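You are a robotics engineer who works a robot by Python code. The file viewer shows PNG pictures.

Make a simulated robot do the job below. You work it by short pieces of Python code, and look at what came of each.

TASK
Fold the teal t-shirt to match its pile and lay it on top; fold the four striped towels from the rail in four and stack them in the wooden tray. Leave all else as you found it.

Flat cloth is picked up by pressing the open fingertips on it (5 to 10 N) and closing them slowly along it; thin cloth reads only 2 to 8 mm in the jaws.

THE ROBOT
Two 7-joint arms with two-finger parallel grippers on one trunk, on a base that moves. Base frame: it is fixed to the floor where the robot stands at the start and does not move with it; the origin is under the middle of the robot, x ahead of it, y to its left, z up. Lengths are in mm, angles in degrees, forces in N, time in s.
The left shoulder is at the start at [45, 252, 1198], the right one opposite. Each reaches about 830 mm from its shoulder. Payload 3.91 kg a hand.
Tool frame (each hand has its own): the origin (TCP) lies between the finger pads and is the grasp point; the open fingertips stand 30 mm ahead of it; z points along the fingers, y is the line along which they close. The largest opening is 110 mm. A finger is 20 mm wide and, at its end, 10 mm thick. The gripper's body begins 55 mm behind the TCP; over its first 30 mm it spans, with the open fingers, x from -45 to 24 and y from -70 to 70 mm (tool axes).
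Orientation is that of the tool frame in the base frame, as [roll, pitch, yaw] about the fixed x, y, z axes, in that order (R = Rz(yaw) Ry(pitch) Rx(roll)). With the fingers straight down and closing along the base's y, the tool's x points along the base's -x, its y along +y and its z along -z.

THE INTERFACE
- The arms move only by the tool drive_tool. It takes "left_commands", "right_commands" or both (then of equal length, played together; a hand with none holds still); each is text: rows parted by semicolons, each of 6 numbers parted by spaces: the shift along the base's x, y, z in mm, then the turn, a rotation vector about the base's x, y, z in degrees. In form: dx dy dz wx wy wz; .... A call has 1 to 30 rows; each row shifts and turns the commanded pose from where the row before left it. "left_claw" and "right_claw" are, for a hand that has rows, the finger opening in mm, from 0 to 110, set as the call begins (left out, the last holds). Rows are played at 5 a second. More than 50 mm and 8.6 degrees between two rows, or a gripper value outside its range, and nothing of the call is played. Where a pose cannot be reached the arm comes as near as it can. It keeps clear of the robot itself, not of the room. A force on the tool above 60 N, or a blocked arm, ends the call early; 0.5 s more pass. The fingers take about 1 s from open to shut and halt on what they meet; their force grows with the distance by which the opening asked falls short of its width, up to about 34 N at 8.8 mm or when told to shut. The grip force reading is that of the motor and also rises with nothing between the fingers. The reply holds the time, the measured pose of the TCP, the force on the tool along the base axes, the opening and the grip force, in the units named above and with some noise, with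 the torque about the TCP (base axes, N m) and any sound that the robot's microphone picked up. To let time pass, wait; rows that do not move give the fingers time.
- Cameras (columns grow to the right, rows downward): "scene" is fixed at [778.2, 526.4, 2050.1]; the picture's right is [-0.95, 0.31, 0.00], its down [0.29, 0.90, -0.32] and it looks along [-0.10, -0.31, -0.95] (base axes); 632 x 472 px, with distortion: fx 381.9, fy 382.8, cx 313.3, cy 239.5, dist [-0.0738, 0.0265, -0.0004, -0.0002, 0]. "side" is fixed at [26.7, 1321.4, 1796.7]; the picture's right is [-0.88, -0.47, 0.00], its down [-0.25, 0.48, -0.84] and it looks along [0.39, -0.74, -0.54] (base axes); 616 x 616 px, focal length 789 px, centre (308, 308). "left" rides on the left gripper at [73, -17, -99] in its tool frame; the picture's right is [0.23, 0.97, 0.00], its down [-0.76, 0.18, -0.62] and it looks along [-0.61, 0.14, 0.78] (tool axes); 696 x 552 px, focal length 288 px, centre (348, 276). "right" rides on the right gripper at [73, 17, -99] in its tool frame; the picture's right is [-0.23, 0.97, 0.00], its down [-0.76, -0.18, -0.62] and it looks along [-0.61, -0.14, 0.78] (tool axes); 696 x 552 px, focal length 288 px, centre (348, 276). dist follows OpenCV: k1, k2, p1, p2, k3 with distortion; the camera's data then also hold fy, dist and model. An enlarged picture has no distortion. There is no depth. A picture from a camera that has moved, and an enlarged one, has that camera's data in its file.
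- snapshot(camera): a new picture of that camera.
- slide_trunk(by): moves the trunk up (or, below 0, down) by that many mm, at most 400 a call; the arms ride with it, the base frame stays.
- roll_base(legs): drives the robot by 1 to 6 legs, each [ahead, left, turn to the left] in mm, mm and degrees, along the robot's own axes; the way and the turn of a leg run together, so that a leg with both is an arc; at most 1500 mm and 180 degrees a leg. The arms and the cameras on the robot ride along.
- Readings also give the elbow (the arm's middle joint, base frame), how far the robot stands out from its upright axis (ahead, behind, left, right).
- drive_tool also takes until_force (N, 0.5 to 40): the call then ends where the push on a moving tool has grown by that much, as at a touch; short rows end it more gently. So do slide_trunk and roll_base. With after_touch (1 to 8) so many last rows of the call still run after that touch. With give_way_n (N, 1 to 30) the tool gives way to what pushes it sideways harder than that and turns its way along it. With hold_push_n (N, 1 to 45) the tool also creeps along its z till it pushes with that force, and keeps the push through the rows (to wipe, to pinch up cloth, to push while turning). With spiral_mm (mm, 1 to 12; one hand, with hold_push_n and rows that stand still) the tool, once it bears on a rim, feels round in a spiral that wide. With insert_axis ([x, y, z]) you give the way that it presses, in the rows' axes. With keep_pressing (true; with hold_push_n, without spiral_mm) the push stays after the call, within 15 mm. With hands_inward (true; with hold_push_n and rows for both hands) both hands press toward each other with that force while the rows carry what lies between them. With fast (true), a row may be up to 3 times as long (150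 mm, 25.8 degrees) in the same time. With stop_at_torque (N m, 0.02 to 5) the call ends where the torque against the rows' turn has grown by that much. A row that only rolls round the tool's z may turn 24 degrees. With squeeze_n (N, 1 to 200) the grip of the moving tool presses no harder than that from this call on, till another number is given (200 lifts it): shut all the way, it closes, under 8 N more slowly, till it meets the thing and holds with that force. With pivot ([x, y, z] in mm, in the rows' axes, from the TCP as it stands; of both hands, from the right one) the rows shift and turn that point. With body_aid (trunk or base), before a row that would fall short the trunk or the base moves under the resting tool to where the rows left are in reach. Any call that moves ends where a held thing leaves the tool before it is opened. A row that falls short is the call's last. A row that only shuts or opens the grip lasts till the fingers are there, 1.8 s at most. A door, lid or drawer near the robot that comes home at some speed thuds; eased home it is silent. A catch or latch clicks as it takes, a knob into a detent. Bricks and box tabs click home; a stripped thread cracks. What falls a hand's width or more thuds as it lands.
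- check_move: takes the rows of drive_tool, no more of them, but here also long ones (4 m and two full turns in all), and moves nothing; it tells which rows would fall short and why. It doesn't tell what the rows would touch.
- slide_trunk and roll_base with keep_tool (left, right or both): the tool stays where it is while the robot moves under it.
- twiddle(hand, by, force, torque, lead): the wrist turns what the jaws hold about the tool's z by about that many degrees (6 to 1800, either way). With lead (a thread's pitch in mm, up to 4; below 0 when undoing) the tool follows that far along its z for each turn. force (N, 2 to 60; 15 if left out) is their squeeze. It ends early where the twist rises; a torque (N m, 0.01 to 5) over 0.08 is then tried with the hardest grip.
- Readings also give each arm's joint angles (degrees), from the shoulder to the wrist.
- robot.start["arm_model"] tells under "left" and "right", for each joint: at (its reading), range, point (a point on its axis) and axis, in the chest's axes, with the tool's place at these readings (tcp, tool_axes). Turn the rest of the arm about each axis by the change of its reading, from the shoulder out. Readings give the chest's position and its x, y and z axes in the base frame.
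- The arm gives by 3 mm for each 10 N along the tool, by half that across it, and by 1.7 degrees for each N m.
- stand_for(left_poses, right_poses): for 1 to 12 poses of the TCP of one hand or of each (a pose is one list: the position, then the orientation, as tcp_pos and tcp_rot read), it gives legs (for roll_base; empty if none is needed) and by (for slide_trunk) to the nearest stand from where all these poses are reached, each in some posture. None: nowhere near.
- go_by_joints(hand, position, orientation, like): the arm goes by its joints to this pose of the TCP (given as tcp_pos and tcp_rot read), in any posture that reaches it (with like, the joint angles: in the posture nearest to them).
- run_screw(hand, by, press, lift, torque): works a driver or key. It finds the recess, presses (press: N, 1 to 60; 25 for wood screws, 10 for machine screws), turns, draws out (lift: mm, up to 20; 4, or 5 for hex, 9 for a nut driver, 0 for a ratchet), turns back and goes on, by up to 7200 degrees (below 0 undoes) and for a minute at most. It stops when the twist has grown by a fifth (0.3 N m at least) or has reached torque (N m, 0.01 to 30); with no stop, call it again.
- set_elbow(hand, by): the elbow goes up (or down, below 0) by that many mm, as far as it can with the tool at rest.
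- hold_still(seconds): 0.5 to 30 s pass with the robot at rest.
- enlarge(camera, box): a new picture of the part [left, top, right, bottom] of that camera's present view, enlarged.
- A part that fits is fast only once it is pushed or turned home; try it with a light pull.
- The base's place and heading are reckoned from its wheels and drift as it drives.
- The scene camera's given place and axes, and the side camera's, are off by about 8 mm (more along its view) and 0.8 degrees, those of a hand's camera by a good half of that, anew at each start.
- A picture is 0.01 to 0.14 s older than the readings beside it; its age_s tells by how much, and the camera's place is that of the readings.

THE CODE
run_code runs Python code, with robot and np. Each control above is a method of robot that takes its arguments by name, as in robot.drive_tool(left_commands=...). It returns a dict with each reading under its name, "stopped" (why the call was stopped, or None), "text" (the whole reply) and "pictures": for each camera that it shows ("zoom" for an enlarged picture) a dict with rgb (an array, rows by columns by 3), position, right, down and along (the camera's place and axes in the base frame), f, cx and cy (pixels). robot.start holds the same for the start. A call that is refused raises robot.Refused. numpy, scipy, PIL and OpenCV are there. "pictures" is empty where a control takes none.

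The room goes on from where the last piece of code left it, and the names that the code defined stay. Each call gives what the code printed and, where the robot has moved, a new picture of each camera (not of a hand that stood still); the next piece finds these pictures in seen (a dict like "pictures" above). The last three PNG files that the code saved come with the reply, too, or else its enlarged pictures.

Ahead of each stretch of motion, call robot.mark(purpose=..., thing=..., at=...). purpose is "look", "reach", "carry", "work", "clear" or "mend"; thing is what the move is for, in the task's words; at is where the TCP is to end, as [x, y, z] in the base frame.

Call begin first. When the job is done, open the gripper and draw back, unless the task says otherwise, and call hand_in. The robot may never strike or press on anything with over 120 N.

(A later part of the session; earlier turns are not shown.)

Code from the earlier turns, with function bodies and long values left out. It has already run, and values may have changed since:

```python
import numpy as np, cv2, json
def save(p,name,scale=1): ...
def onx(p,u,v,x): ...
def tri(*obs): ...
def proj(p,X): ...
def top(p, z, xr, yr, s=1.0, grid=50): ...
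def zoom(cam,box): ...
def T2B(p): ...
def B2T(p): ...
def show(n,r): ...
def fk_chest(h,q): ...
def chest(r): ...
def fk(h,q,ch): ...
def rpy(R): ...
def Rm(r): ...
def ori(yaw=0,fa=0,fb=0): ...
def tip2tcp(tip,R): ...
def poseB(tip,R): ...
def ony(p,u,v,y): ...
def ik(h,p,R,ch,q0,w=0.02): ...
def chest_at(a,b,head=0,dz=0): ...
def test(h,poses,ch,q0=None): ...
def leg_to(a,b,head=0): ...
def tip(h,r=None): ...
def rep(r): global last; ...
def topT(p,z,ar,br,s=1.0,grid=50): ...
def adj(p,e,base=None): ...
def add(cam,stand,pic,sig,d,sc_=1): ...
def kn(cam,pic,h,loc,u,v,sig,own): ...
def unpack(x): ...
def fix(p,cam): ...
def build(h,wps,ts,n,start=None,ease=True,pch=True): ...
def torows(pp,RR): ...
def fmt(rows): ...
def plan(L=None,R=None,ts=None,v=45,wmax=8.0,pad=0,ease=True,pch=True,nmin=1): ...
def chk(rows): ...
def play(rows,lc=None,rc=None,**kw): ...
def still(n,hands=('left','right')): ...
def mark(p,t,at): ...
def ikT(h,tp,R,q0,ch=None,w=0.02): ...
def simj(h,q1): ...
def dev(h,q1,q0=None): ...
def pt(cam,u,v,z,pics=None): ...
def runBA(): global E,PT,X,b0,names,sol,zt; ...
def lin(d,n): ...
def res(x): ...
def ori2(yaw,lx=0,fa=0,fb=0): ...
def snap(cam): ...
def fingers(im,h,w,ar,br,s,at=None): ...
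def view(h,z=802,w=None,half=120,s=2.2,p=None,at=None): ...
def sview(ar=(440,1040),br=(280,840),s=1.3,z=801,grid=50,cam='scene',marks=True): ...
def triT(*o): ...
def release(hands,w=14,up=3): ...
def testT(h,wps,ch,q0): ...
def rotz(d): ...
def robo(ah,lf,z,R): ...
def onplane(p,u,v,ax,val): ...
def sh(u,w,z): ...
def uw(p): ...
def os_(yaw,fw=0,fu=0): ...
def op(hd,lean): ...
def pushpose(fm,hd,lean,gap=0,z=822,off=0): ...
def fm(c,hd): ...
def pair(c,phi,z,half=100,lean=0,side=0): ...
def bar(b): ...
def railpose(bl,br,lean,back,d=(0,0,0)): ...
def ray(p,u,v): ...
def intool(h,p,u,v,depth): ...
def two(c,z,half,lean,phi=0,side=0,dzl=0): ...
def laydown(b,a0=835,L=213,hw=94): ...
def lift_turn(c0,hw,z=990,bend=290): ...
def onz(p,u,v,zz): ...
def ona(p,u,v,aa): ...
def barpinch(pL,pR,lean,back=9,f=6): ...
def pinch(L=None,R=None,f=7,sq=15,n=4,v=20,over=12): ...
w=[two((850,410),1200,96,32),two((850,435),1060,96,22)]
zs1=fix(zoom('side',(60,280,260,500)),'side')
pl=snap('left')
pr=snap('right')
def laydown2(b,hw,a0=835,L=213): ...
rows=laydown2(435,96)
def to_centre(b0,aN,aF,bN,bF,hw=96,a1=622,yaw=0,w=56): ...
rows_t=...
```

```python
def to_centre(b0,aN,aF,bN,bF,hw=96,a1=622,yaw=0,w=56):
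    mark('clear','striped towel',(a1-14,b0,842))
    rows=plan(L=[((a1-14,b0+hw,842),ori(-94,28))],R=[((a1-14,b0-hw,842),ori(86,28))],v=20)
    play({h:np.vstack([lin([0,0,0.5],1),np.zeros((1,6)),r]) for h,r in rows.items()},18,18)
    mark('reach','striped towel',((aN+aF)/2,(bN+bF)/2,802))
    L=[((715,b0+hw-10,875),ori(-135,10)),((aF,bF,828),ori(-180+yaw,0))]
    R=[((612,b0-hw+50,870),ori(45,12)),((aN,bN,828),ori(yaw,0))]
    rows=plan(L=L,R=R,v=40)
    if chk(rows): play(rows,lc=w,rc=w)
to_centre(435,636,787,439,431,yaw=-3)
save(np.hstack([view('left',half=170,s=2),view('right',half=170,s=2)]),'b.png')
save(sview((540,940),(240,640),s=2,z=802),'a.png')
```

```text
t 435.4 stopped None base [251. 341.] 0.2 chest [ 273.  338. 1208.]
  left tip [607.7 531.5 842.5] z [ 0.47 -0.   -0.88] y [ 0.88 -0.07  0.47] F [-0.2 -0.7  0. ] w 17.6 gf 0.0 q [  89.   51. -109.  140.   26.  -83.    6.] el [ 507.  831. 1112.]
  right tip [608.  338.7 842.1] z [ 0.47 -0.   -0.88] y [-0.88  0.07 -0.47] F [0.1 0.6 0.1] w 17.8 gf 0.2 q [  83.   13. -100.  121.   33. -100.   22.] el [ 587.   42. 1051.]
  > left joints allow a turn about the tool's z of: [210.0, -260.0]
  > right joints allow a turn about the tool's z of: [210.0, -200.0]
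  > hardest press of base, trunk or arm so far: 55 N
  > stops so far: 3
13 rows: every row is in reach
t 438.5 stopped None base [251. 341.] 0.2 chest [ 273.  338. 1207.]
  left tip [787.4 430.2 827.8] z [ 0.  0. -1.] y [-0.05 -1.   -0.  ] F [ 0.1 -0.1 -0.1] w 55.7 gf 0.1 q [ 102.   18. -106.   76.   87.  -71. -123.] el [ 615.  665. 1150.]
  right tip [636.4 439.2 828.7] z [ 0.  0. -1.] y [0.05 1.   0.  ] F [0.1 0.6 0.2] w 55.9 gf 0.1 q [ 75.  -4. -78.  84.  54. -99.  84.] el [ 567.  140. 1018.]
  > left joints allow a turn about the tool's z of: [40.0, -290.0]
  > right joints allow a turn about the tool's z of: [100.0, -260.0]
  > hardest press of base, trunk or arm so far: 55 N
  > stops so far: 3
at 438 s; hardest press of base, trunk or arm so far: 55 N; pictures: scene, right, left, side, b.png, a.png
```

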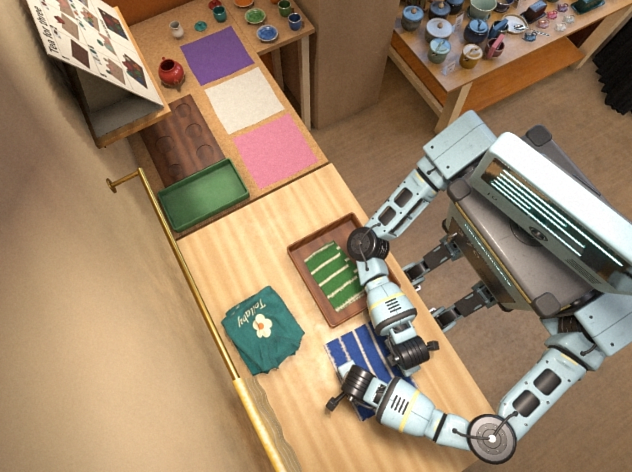

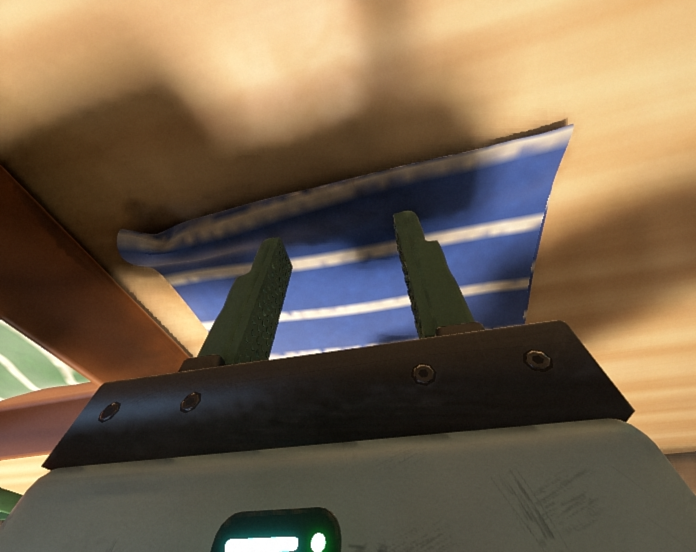

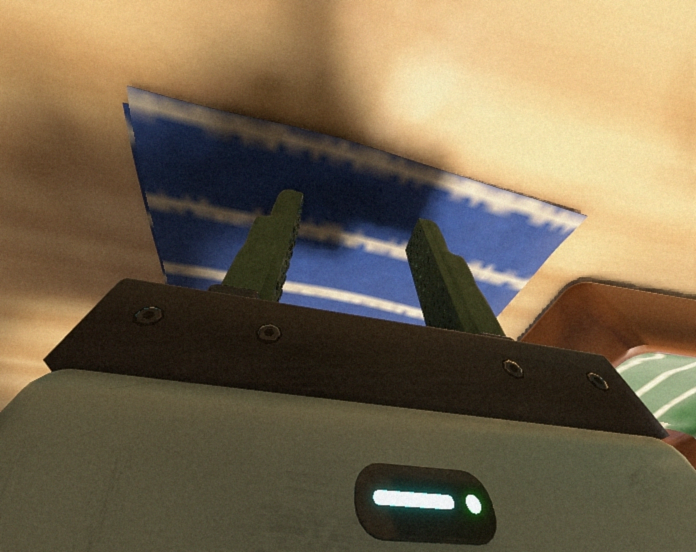

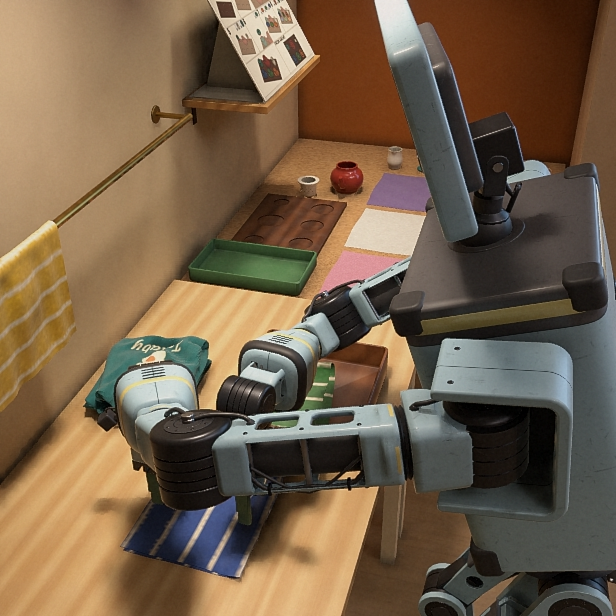

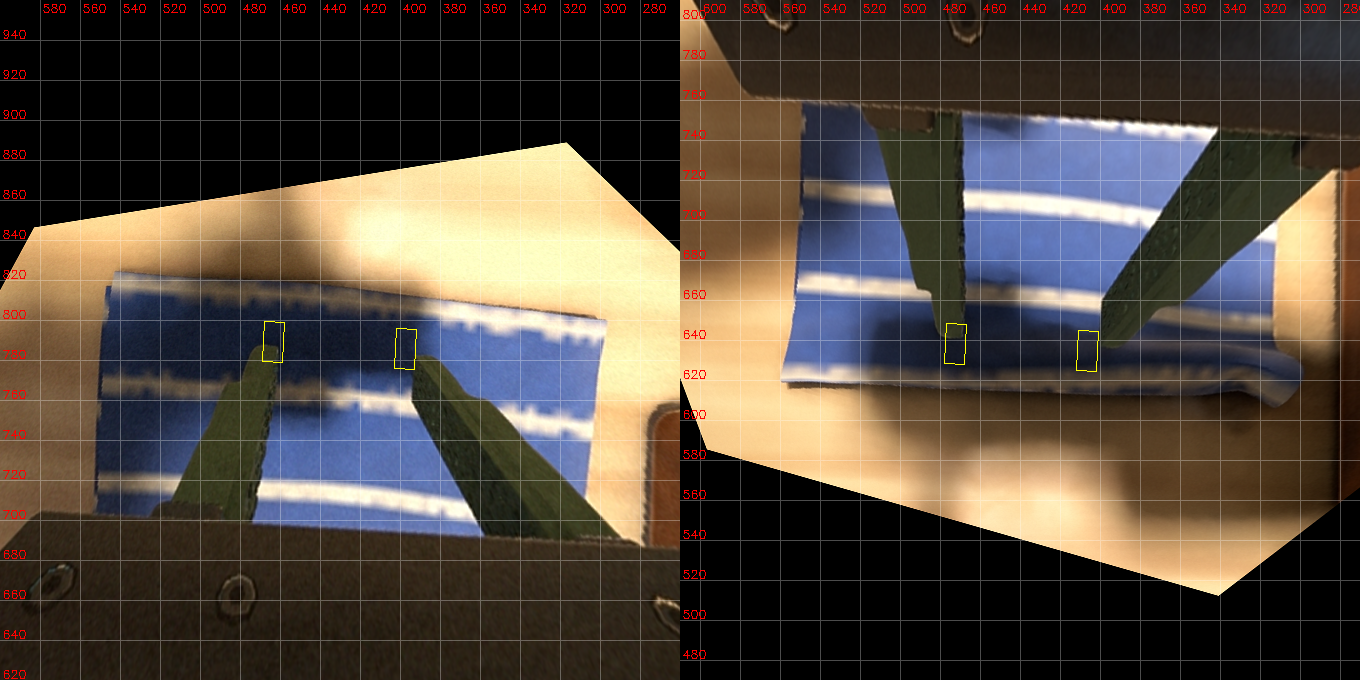

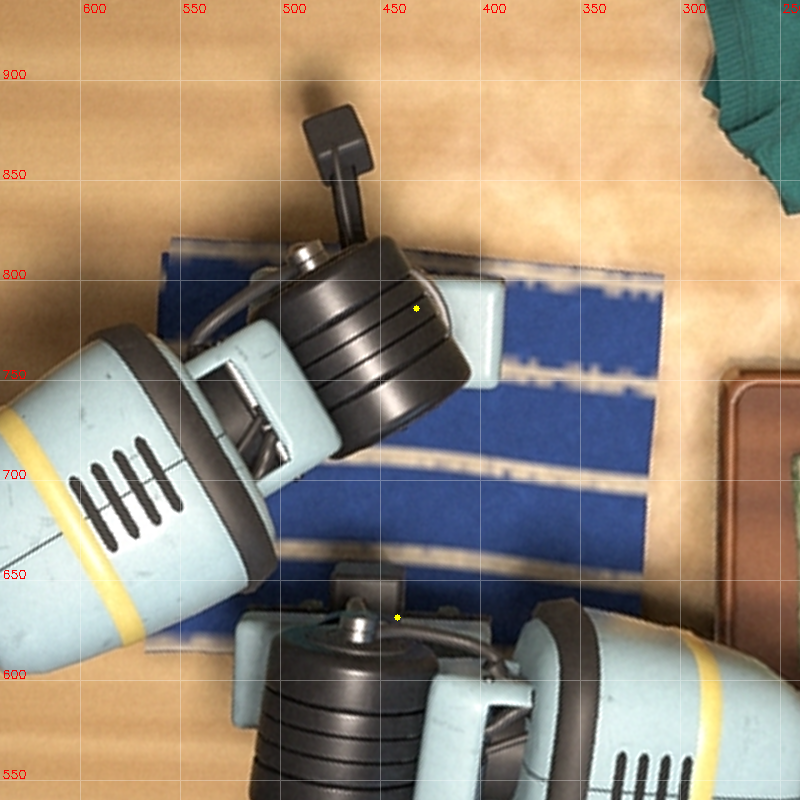

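```python
def cpinch(pF,pN,yaw=0):
    mark('reach','striped towel',((pF[0]+pN[0])/2,(pF[1]+pN[1])/2,801))
    RL=ori(-180+yaw,0);RR=ori(yaw,0)
    r=pinch(L=[((*pF,812),RL),((*pF,804),RL)],R=[((*pN,811),RR),((*pN,802.5),RR)],f=8,sq=15,v=14)
    if r is None: return
    mark('work','striped towel',((pF[0]+pN[0])/2,(pF[1]+pN[1])/2,846))
    play(plan(L=[((*pF,846),RL)],R=[((*pN,846),RR)],v=18))
cpinch((787,424),(637,433.5),-3.5)
save(np.hstack([snap('left')['rgb'],snap('right')['rgb']]),'b.png')
```

```text
4 rows: every row is in reach
t 439.5 stopped None base [251. 341.] 0.2 chest [ 273.  338. 1208.]
  left tip [786.7 424.6 803.8] z [ 0.  0. -1.] y [-0.06 -1.   -0.  ] F [ 0.1  0.1 -0.1] w 55.7 gf 0.0 q [ 100.   16. -107.   73.   87.  -68. -124.] el [ 614.  654. 1139.]
  right tip [637.7 432.8 801.7] z [ 0.  0. -1.] y [0.06 1.   0.  ] F [-0.2  0.4  0.4] w 55.9 gf 0.0 q [ 73.  -3. -79.  82.  52. -96.  83.] el [ 561.  134. 1008.]
  > left joints allow a turn about the tool's z of: [40.0, -300.0]
  > right joints allow a turn about the tool's z of: [110.0, -260.0]
  > hardest press of base, trunk or arm so far: 55 N
  > stops so far: 3
t 440.6 stopped None base [251. 341.] 0.2 chest [ 272.  338. 1208.]
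  left tip [787.4 424.3 800.4] z [ 0.01 -0.   -1.  ] y [-0.06 -1.   -0.  ] F [-0.7  1.7 11.1] w 55.7 gf 0.1 q [ 100.   16. -107.   72.   86.  -68. -124.] el [ 614.  653. 1136.]
  right tip [637.1 432.7 798.6] z [ 0. -0. -1.] y [ 0.06  1.   -0.  ] F [ 0.8 -0.8  9.1] w 55.9 gf 0.1 q [ 72.  -3. -79.  82.  51. -96.  83.] el [ 559.  135. 1007.]
  > left joints allow a turn about the tool's z of: [40.0, -300.0]
  > right joints allow a turn about the tool's z of: [110.0, -260.0]
  > hardest press of base, trunk or arm so far: 55 N
  > stops so far: 3
t 444.4 stopped None base [251. 341.] 0.2 chest [ 272.  338. 1208.]
  left tip [787.7 423.3 800.7] z [ 0.01 -0.   -1.  ] y [-0.06 -1.    0.  ] F [-0.1 -0.8  6.3] w 10.8 gf 14.9 q [  99.   16. -107.   72.   86.  -68. -125.] el [ 614.  653. 1135.]
  right tip [637.2 434.1 798.7] z [ 0.  0. -1.] y [0.06 1.   0.01] F [-0.9  0.3  9.4] w 3.3 gf 14.7 q [ 72.  -4. -79.  82.  51. -95.  83.] el [ 559.  135. 1006.]
  > left joints allow a turn about the tool's z of: [40.0, -300.0]
  > right joints allow a turn about the tool's z of: [110.0, -260.0]
  > hardest press of base, trunk or arm so far: 55 N
  > stops so far: 3
t 446.0 stopped None base [251. 341.] 0.2 chest [ 273.  338. 1208.]
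  left tip [786.6 425.1 841.6] z [-0.01  0.01 -1.  ] y [-0.06 -1.   -0.01] F [ 0.1  0.2 -0.5] w 10.3 gf 13.0 q [ 103.   18. -105.   76.   88.  -73. -123.] el [ 616.  661. 1156.]
  right tip [637.6 432.4 842.5] z [-0.   -0.01 -1.  ] y [ 0.06  1.   -0.01] F [0.2 0.4 0. ] w 3.3 gf 14.6 q [  75.   -4.  -76.   86.   54. -101.   85.] el [ 568.  135. 1021.]
  > left joints allow a turn about the tool's z of: [40.0, -290.0]
  > right joints allow a turn about the tool's z of: [100.0, -260.0]
  > hardest press of base, trunk or arm so far: 55 N
  > stops so far: 3
at 446 s; hardest press of base, trunk or arm so far: 55 N; pictures: scene, right, left, side, b.png
```

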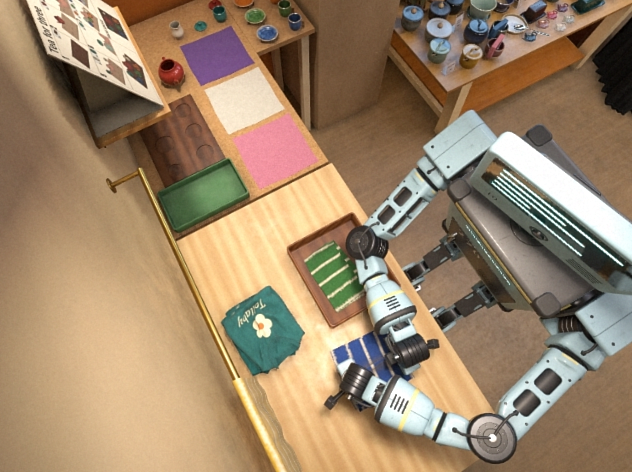

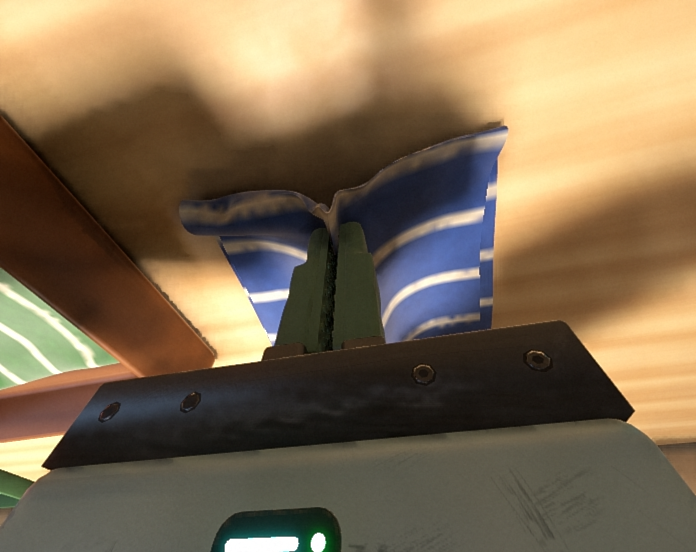

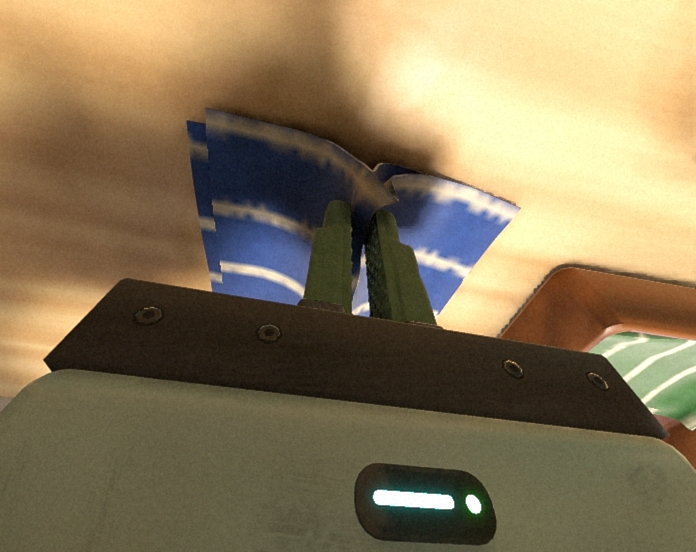

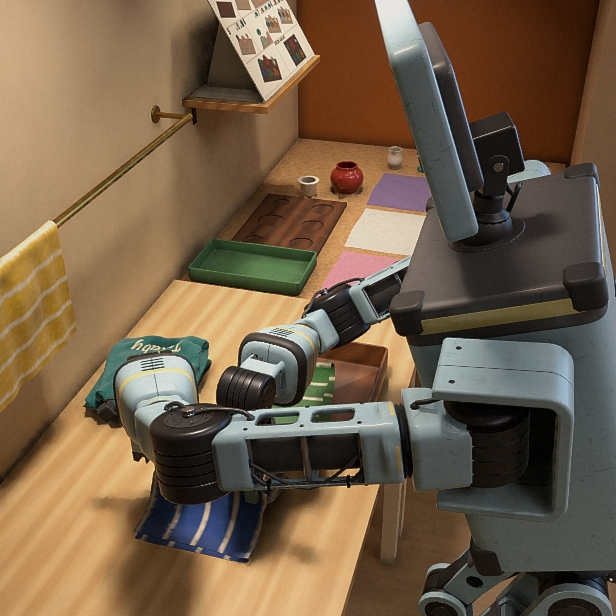

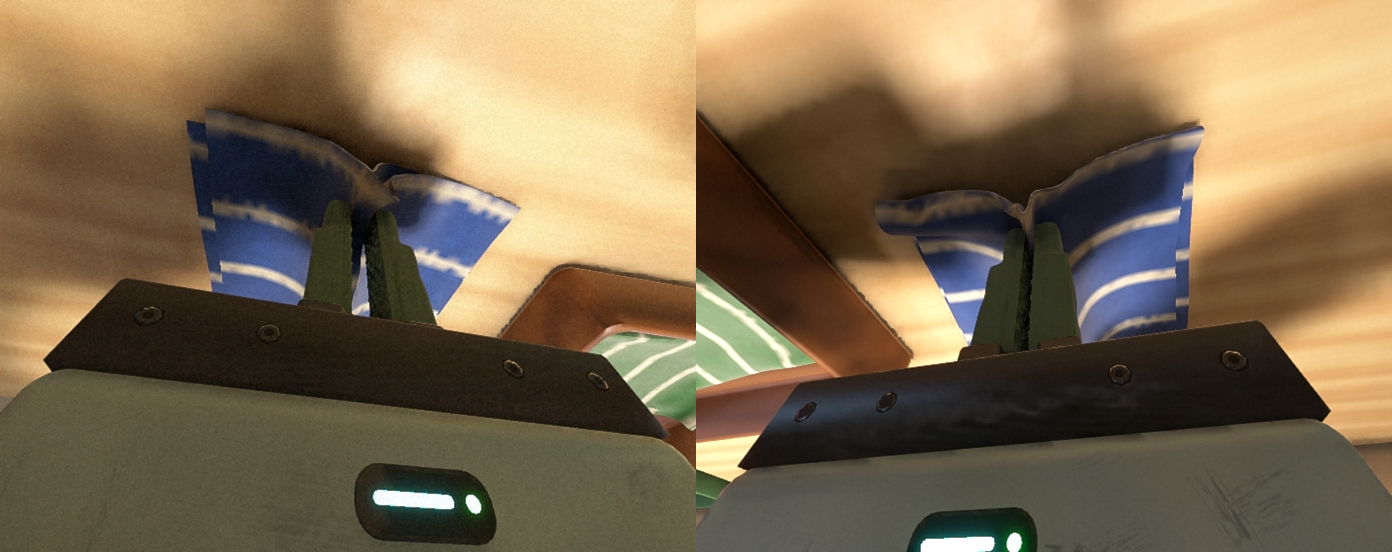

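```python
save(zoom('left',(290,130,450,290)),'a.png');save(zoom('right',(260,150,400,290)),'b.png')
save(zoom('side',(110,440,290,580)),'c.png')
```

```text
at 446 s; hardest press of base, trunk or arm so far: 55 N; pictures: a.png, b.png, c.png
```

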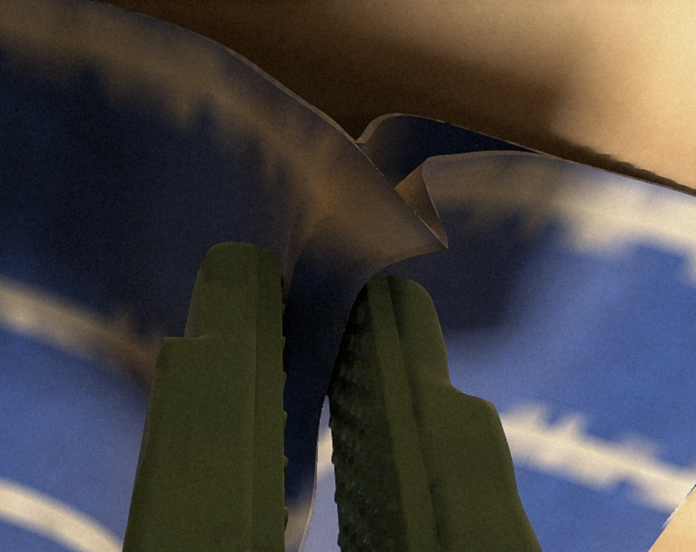

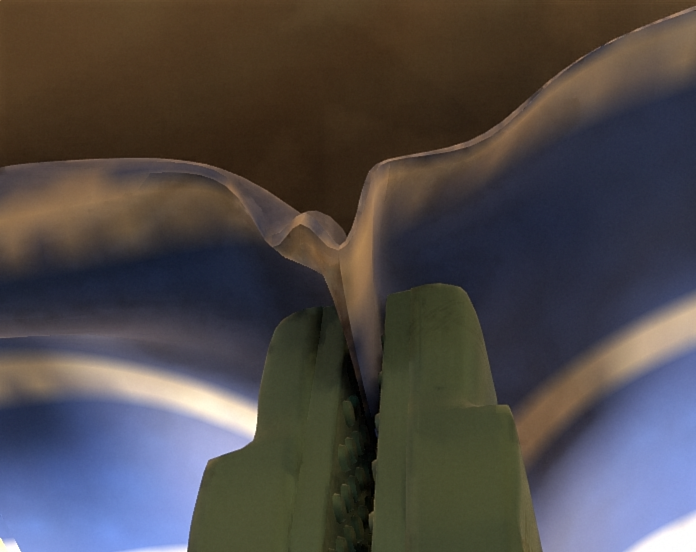

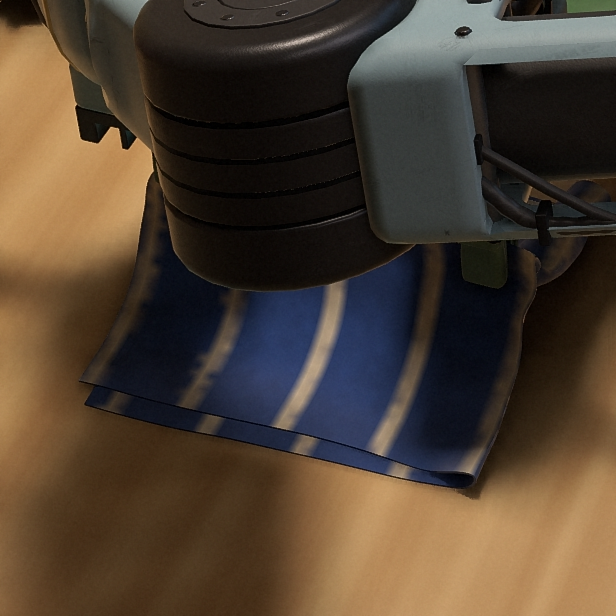

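```python
def lift_turn(c0,hw,z=990,bend=290,ph0=-90):
    w=[two((c0[0],c0[1]),915,hw,0,ph0),two((c0[0]-20,c0[1]-30),z-15,hw,0,-72),two((640,(c0[1]+bend)/2-20),z,hw,0,-35),two((590,bend),z,hw,0,0)]
    return plan(L=[x[0] for x in w],R=[x[1] for x in w],v=40)
mark('carry','striped towel',(680,122,835))
rows=lift_turn((712,429),75,z=995,bend=293,ph0=-93.5)
if chk(rows):
    r=play(rows)
    if not r['stopped']: rep(robot.roll_base(legs=[leg_to(238,170,0)]))
save(np.hstack([zoom('left',(200,60,520,340))['rgb'],zoom('right',(170,60,490,340))['rgb']]),'b.png')
save(sview((440,860),(-60,360),s=2,z=810),'a.png')
```

```text
15 rows: every row is in reach
t 450.5 stopped None base [251. 341.] 0.2 chest [ 273.  338. 1207.]
  left tip [590.2 367.9 996. ] z [ 0.  0. -1.] y [ 1. -0.  0.] F [-0.1  0.  -0.2] w 2.6 gf 14.0 q [ 124.   19. -101.  120.   99.  -78.    9.] el [ 608.  670. 1275.]
  right tip [589.6 217.9 994.6] z [-0.   -0.01 -1.  ] y [-1.    0.01  0.  ] F [0.  1.  0.4] w 3.1 gf 14.3 q [102.  36. -79. 130.  89. -99.   3.] el [ 577.  -86. 1168.]
  > left joints allow a turn about the tool's z of: [180.0, -210.0]
  > right joints allow a turn about the tool's z of: [170.0, -170.0]
  > hardest press of base, trunk or arm so far: 55 N
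  > stops so far: 3
t 453.0 stopped None base [235. 172.] -0.2 chest [ 259.  173. 1207.]
  left tip [575.4 202.1 995.7] z [ 0.  0. -1.] y [ 1.   -0.01  0.  ] F [ 0.  -0.3 -0.1] w 2.6 gf 13.8 q [ 124.   19. -101.  120.   99.  -78.    9.] el [ 595.  504. 1275.]
  right tip [575.1  51.8 994.5] z [-0.   -0.01 -1.  ] y [-1.    0.01  0.  ] F [0.3 0.8 0.1] w 3.1 gf 14.3 q [102.  36. -79. 130.  89. -99.   3.] el [ 561. -251. 1168.]
  > hardest press of base, trunk or arm so far: 55 N
  > stops so far: 3
at 454 s; hardest press of base, trunk or arm so far: 55 N; pictures: scene, right, left, side, b.png, a.png
```

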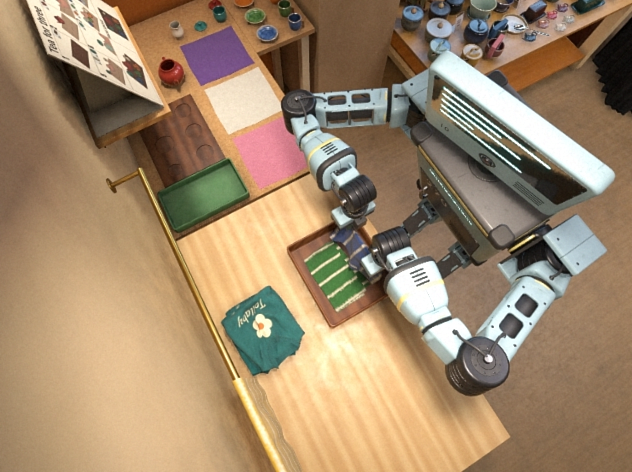

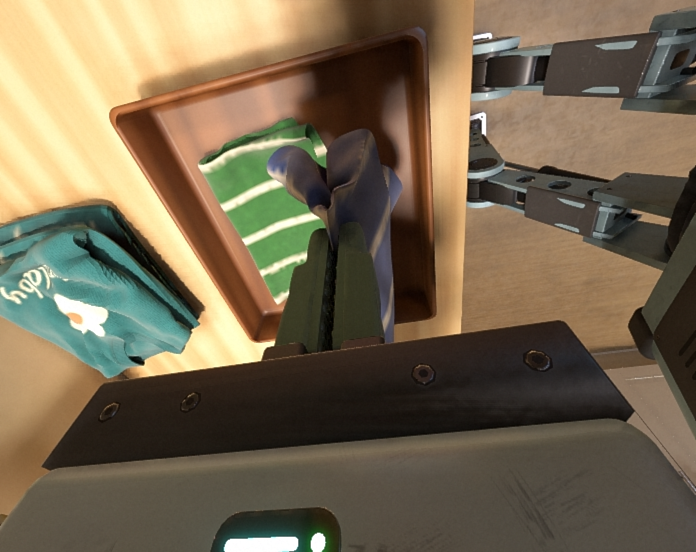

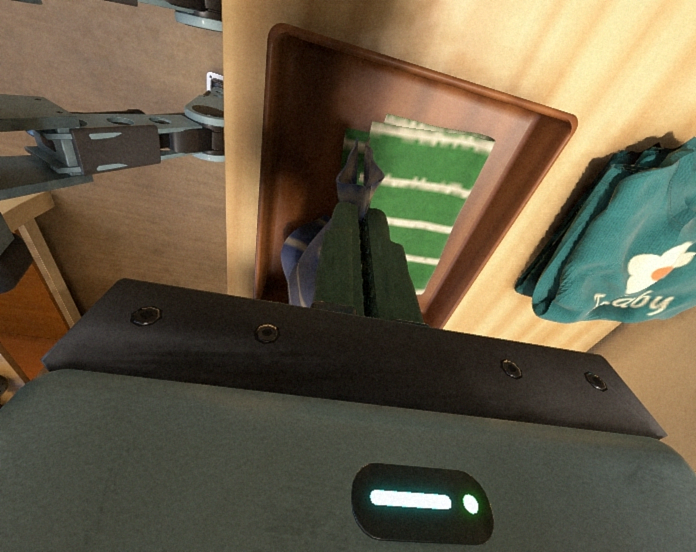

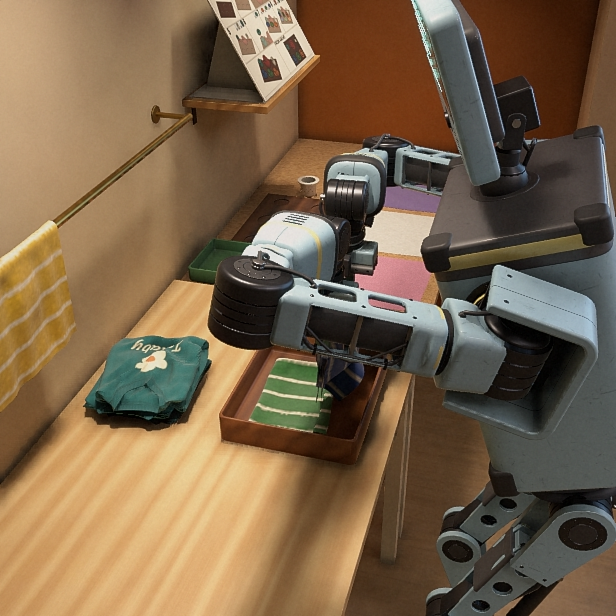

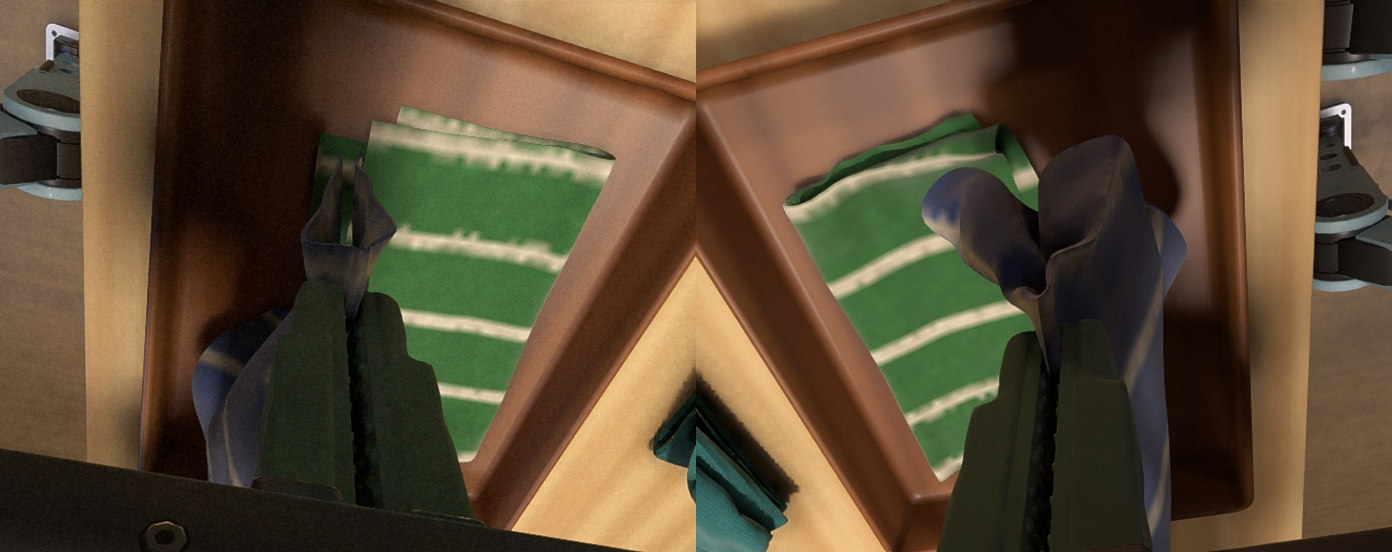

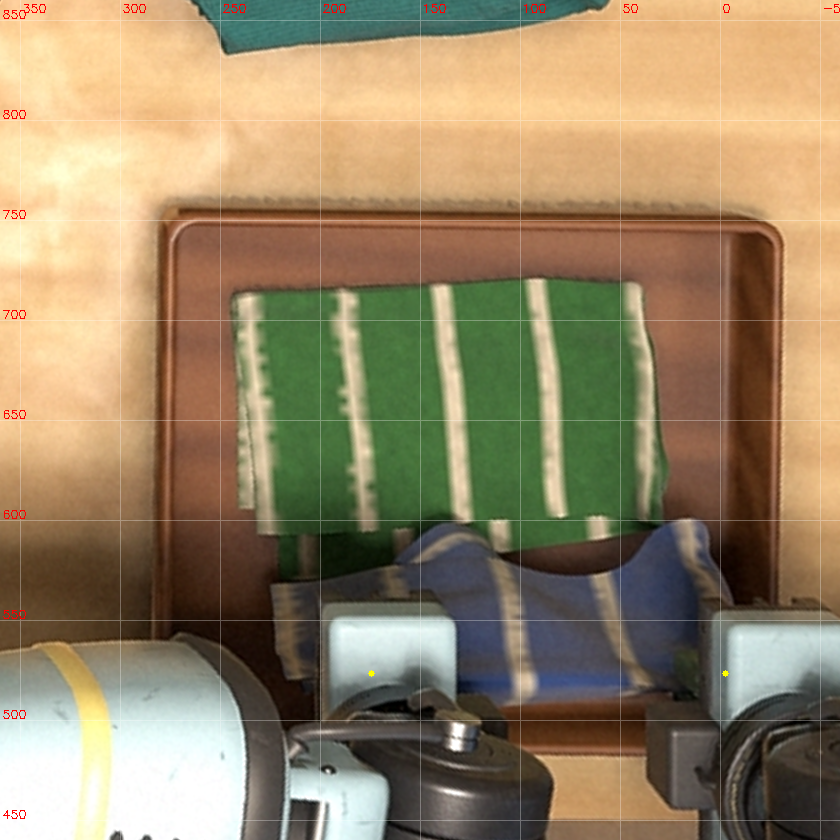

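```python
save(zoom('left',(270,120,410,260)),'a.png');save(zoom('side',(290,320,400,430)),'b.png')
save(zoom('scene',(315,210,405,300)),'c.png')
```

```text
at 455 s; hardest press of base, trunk or arm so far: 55 N; pictures: a.png, b.png, c.png
```

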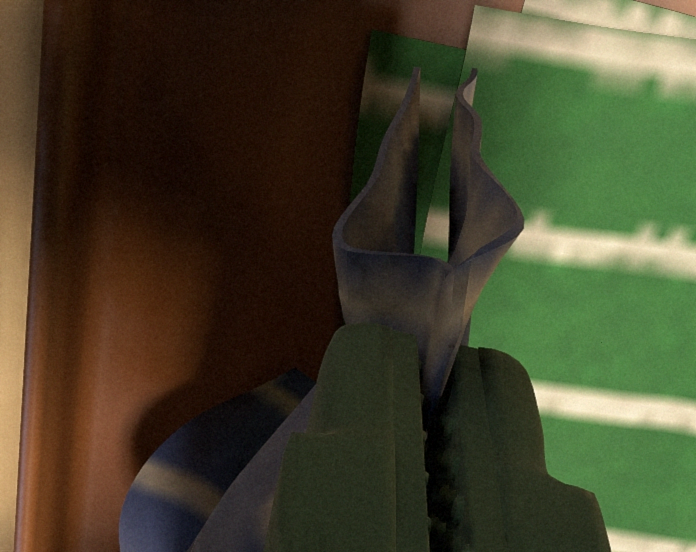

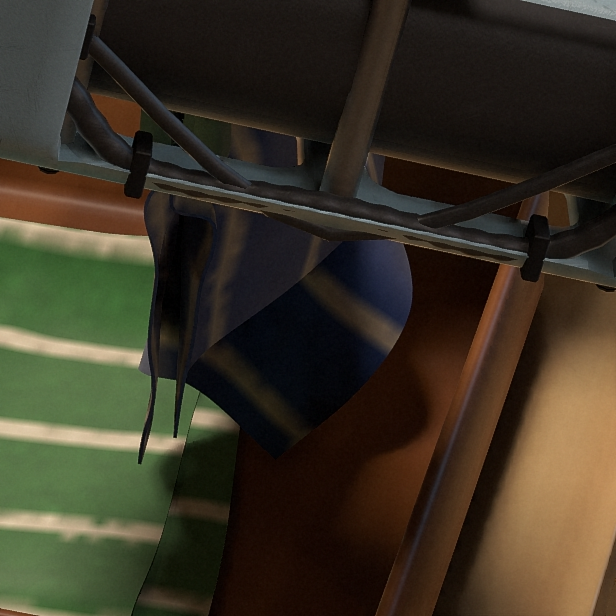

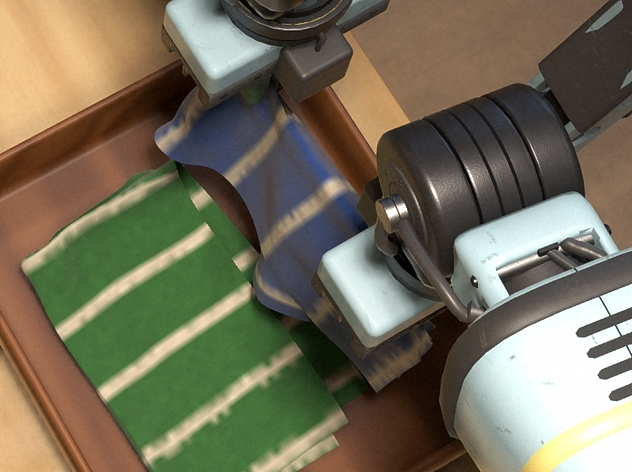

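```python
mark('mend','striped towel',(700,440,815))
w=[two((590,135),1075,75,0),two((690,290),1085,75,0)]
rows=plan(L=[x[0] for x in w],R=[x[1] for x in w],v=36)
if chk(rows):
    r=play(rows)
    if not r['stopped']: rep(robot.roll_base(legs=[leg_to(243,560,0)]))
save(np.hstack([snap('left')['rgb'],snap('right')['rgb']]),'b.png')
```

```text
11 rows: every row is in reach
t 457.2 stopped None base [235. 172.] -0.2 chest [ 259.  173. 1207.]
  left tip [ 690.2  365.5 1085. ] z [ 0. -0. -1.] y [ 1. -0.  0.] F [ 0.1 -0.  -0.4] w 2.6 gf 14.2 q [129.  43. -97. 107. 105. -92. -26.] el [ 530.  629. 1285.]
  right tip [ 690.2  215.2 1084.6] z [-0. -0. -1.] y [-1. -0.  0.] F [0.2 0.6 0.1] w 3.1 gf 14.0 q [118.   5. -83.  84.  98. -99. -10.] el [ 607.  -78. 1253.]
  > left joints allow a turn about the tool's z of: [140.0, -200.0]
  > right joints allow a turn about the tool's z of: [210.0, -160.0]
  > hardest press of base, trunk or arm so far: 55 N
  > stops so far: 3
t 461.0 stopped None base [243. 563.] -0.5 chest [ 266.  565. 1207.]
  left tip [ 697.5  756.1 1084.9] z [ 0. -0. -1.] y [ 1.   -0.01  0.  ] F [ 0.2  0.2 -0.3] w 2.6 gf 14.7 q [129.  43. -97. 107. 105. -92. -26.] el [ 538. 1019. 1285.]
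  right tip [ 696.9  606.3 1084.7] z [ 0. -0. -1.] y [-1.  0. -0.] F [0.1 0.7 0. ] w 3.1 gf 14.3 q [118.   5. -83.  84.  98. -99. -10.] el [ 613.  313. 1254.]
  > hardest press of base, trunk or arm so far: 55 N
  > stops so far: 3
at 461 s; hardest press of base, trunk or arm so far: 55 N; pictures: scene, right, left, side, b.png
```

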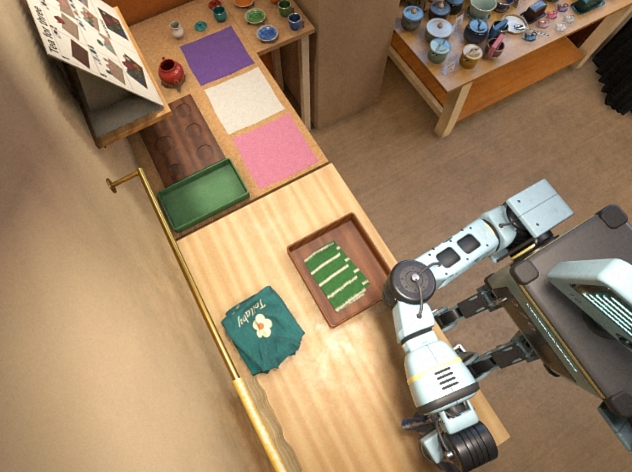

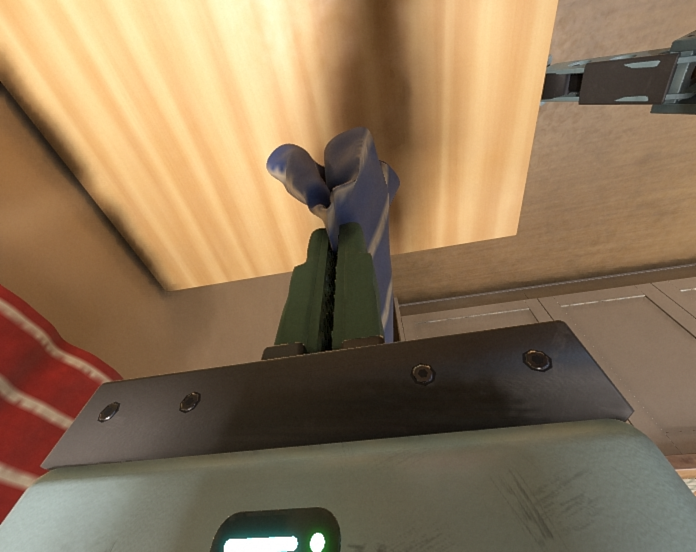

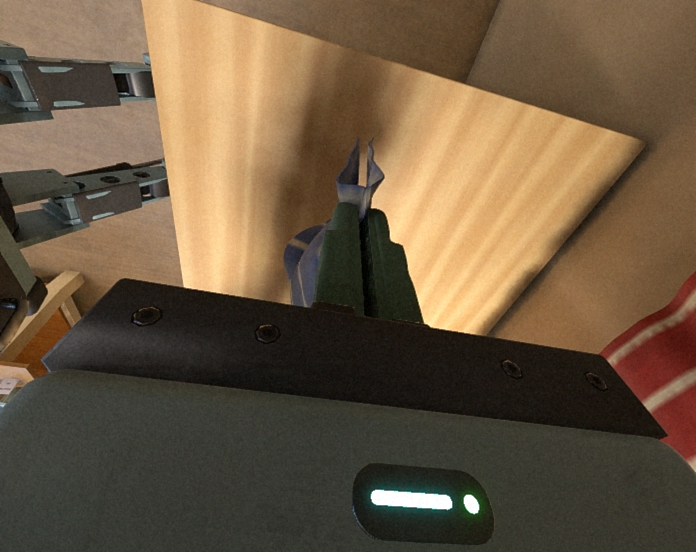

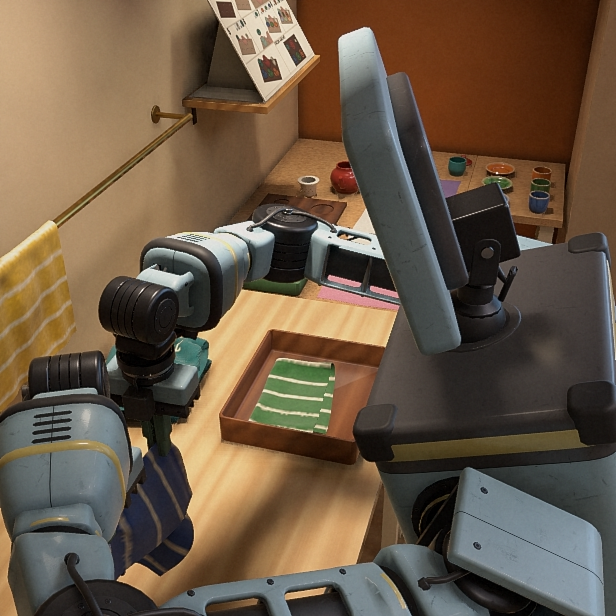

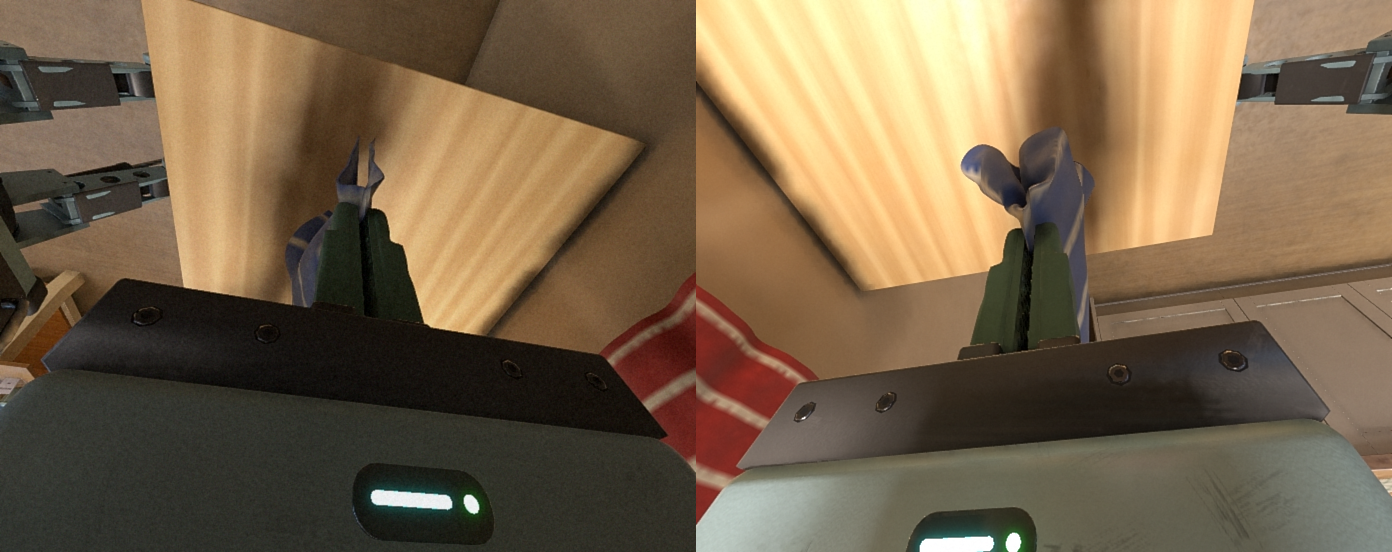

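```python
RL=ori(-90,0);RR=ori(90,0)
Rp=[(700,600,1000),(700,520,945),(700,420,905),(700,395,862)]
Lp=[(700,750,1000),(700,670,950),(700,568,918),(700,538,900)]
rows=plan(L=[(p,RL) for p in Lp],R=[(p,RR) for p in Rp],v=28)
if chk(rows): play(rows)
save(np.hstack([snap('left')['rgb'],snap('right')['rgb']]),'b.png')
save(sview((520,900),(280,660),s=2,z=802),'a.png')
```

```text
15 rows: every row is in reach
t 466.8 stopped None base [243. 562.] -0.5 chest [ 266.  564. 1207.]
  left tip [699.4 536.4 900.3] z [-0. -0. -1.] y [ 1.  0. -0.] F [-0.1  0.1 -0.2] w 2.6 gf 14.6 q [ 109.    7. -103.   87.   90.  -76.  -10.] el [ 620.  827. 1191.]
  right tip [700.  394.3 863. ] z [ 0. -0. -1.] y [-1. -0. -0.] F [0.  0.6 0.6] w 3.1 gf 14.4 q [ 99.  38. -96. 104.  78. -80. -23.] el [ 557.  128. 1144.]
  > left joints allow a turn about the tool's z of: [160.0, -180.0]
  > right joints allow a turn about the tool's z of: [200.0, -150.0]
  > hardest press of base, trunk or arm so far: 55 N
  > stops so far: 3
at 467 s; hardest press of base, trunk or arm so far: 55 N; pictures: scene, right, left, side, b.png, a.png
```

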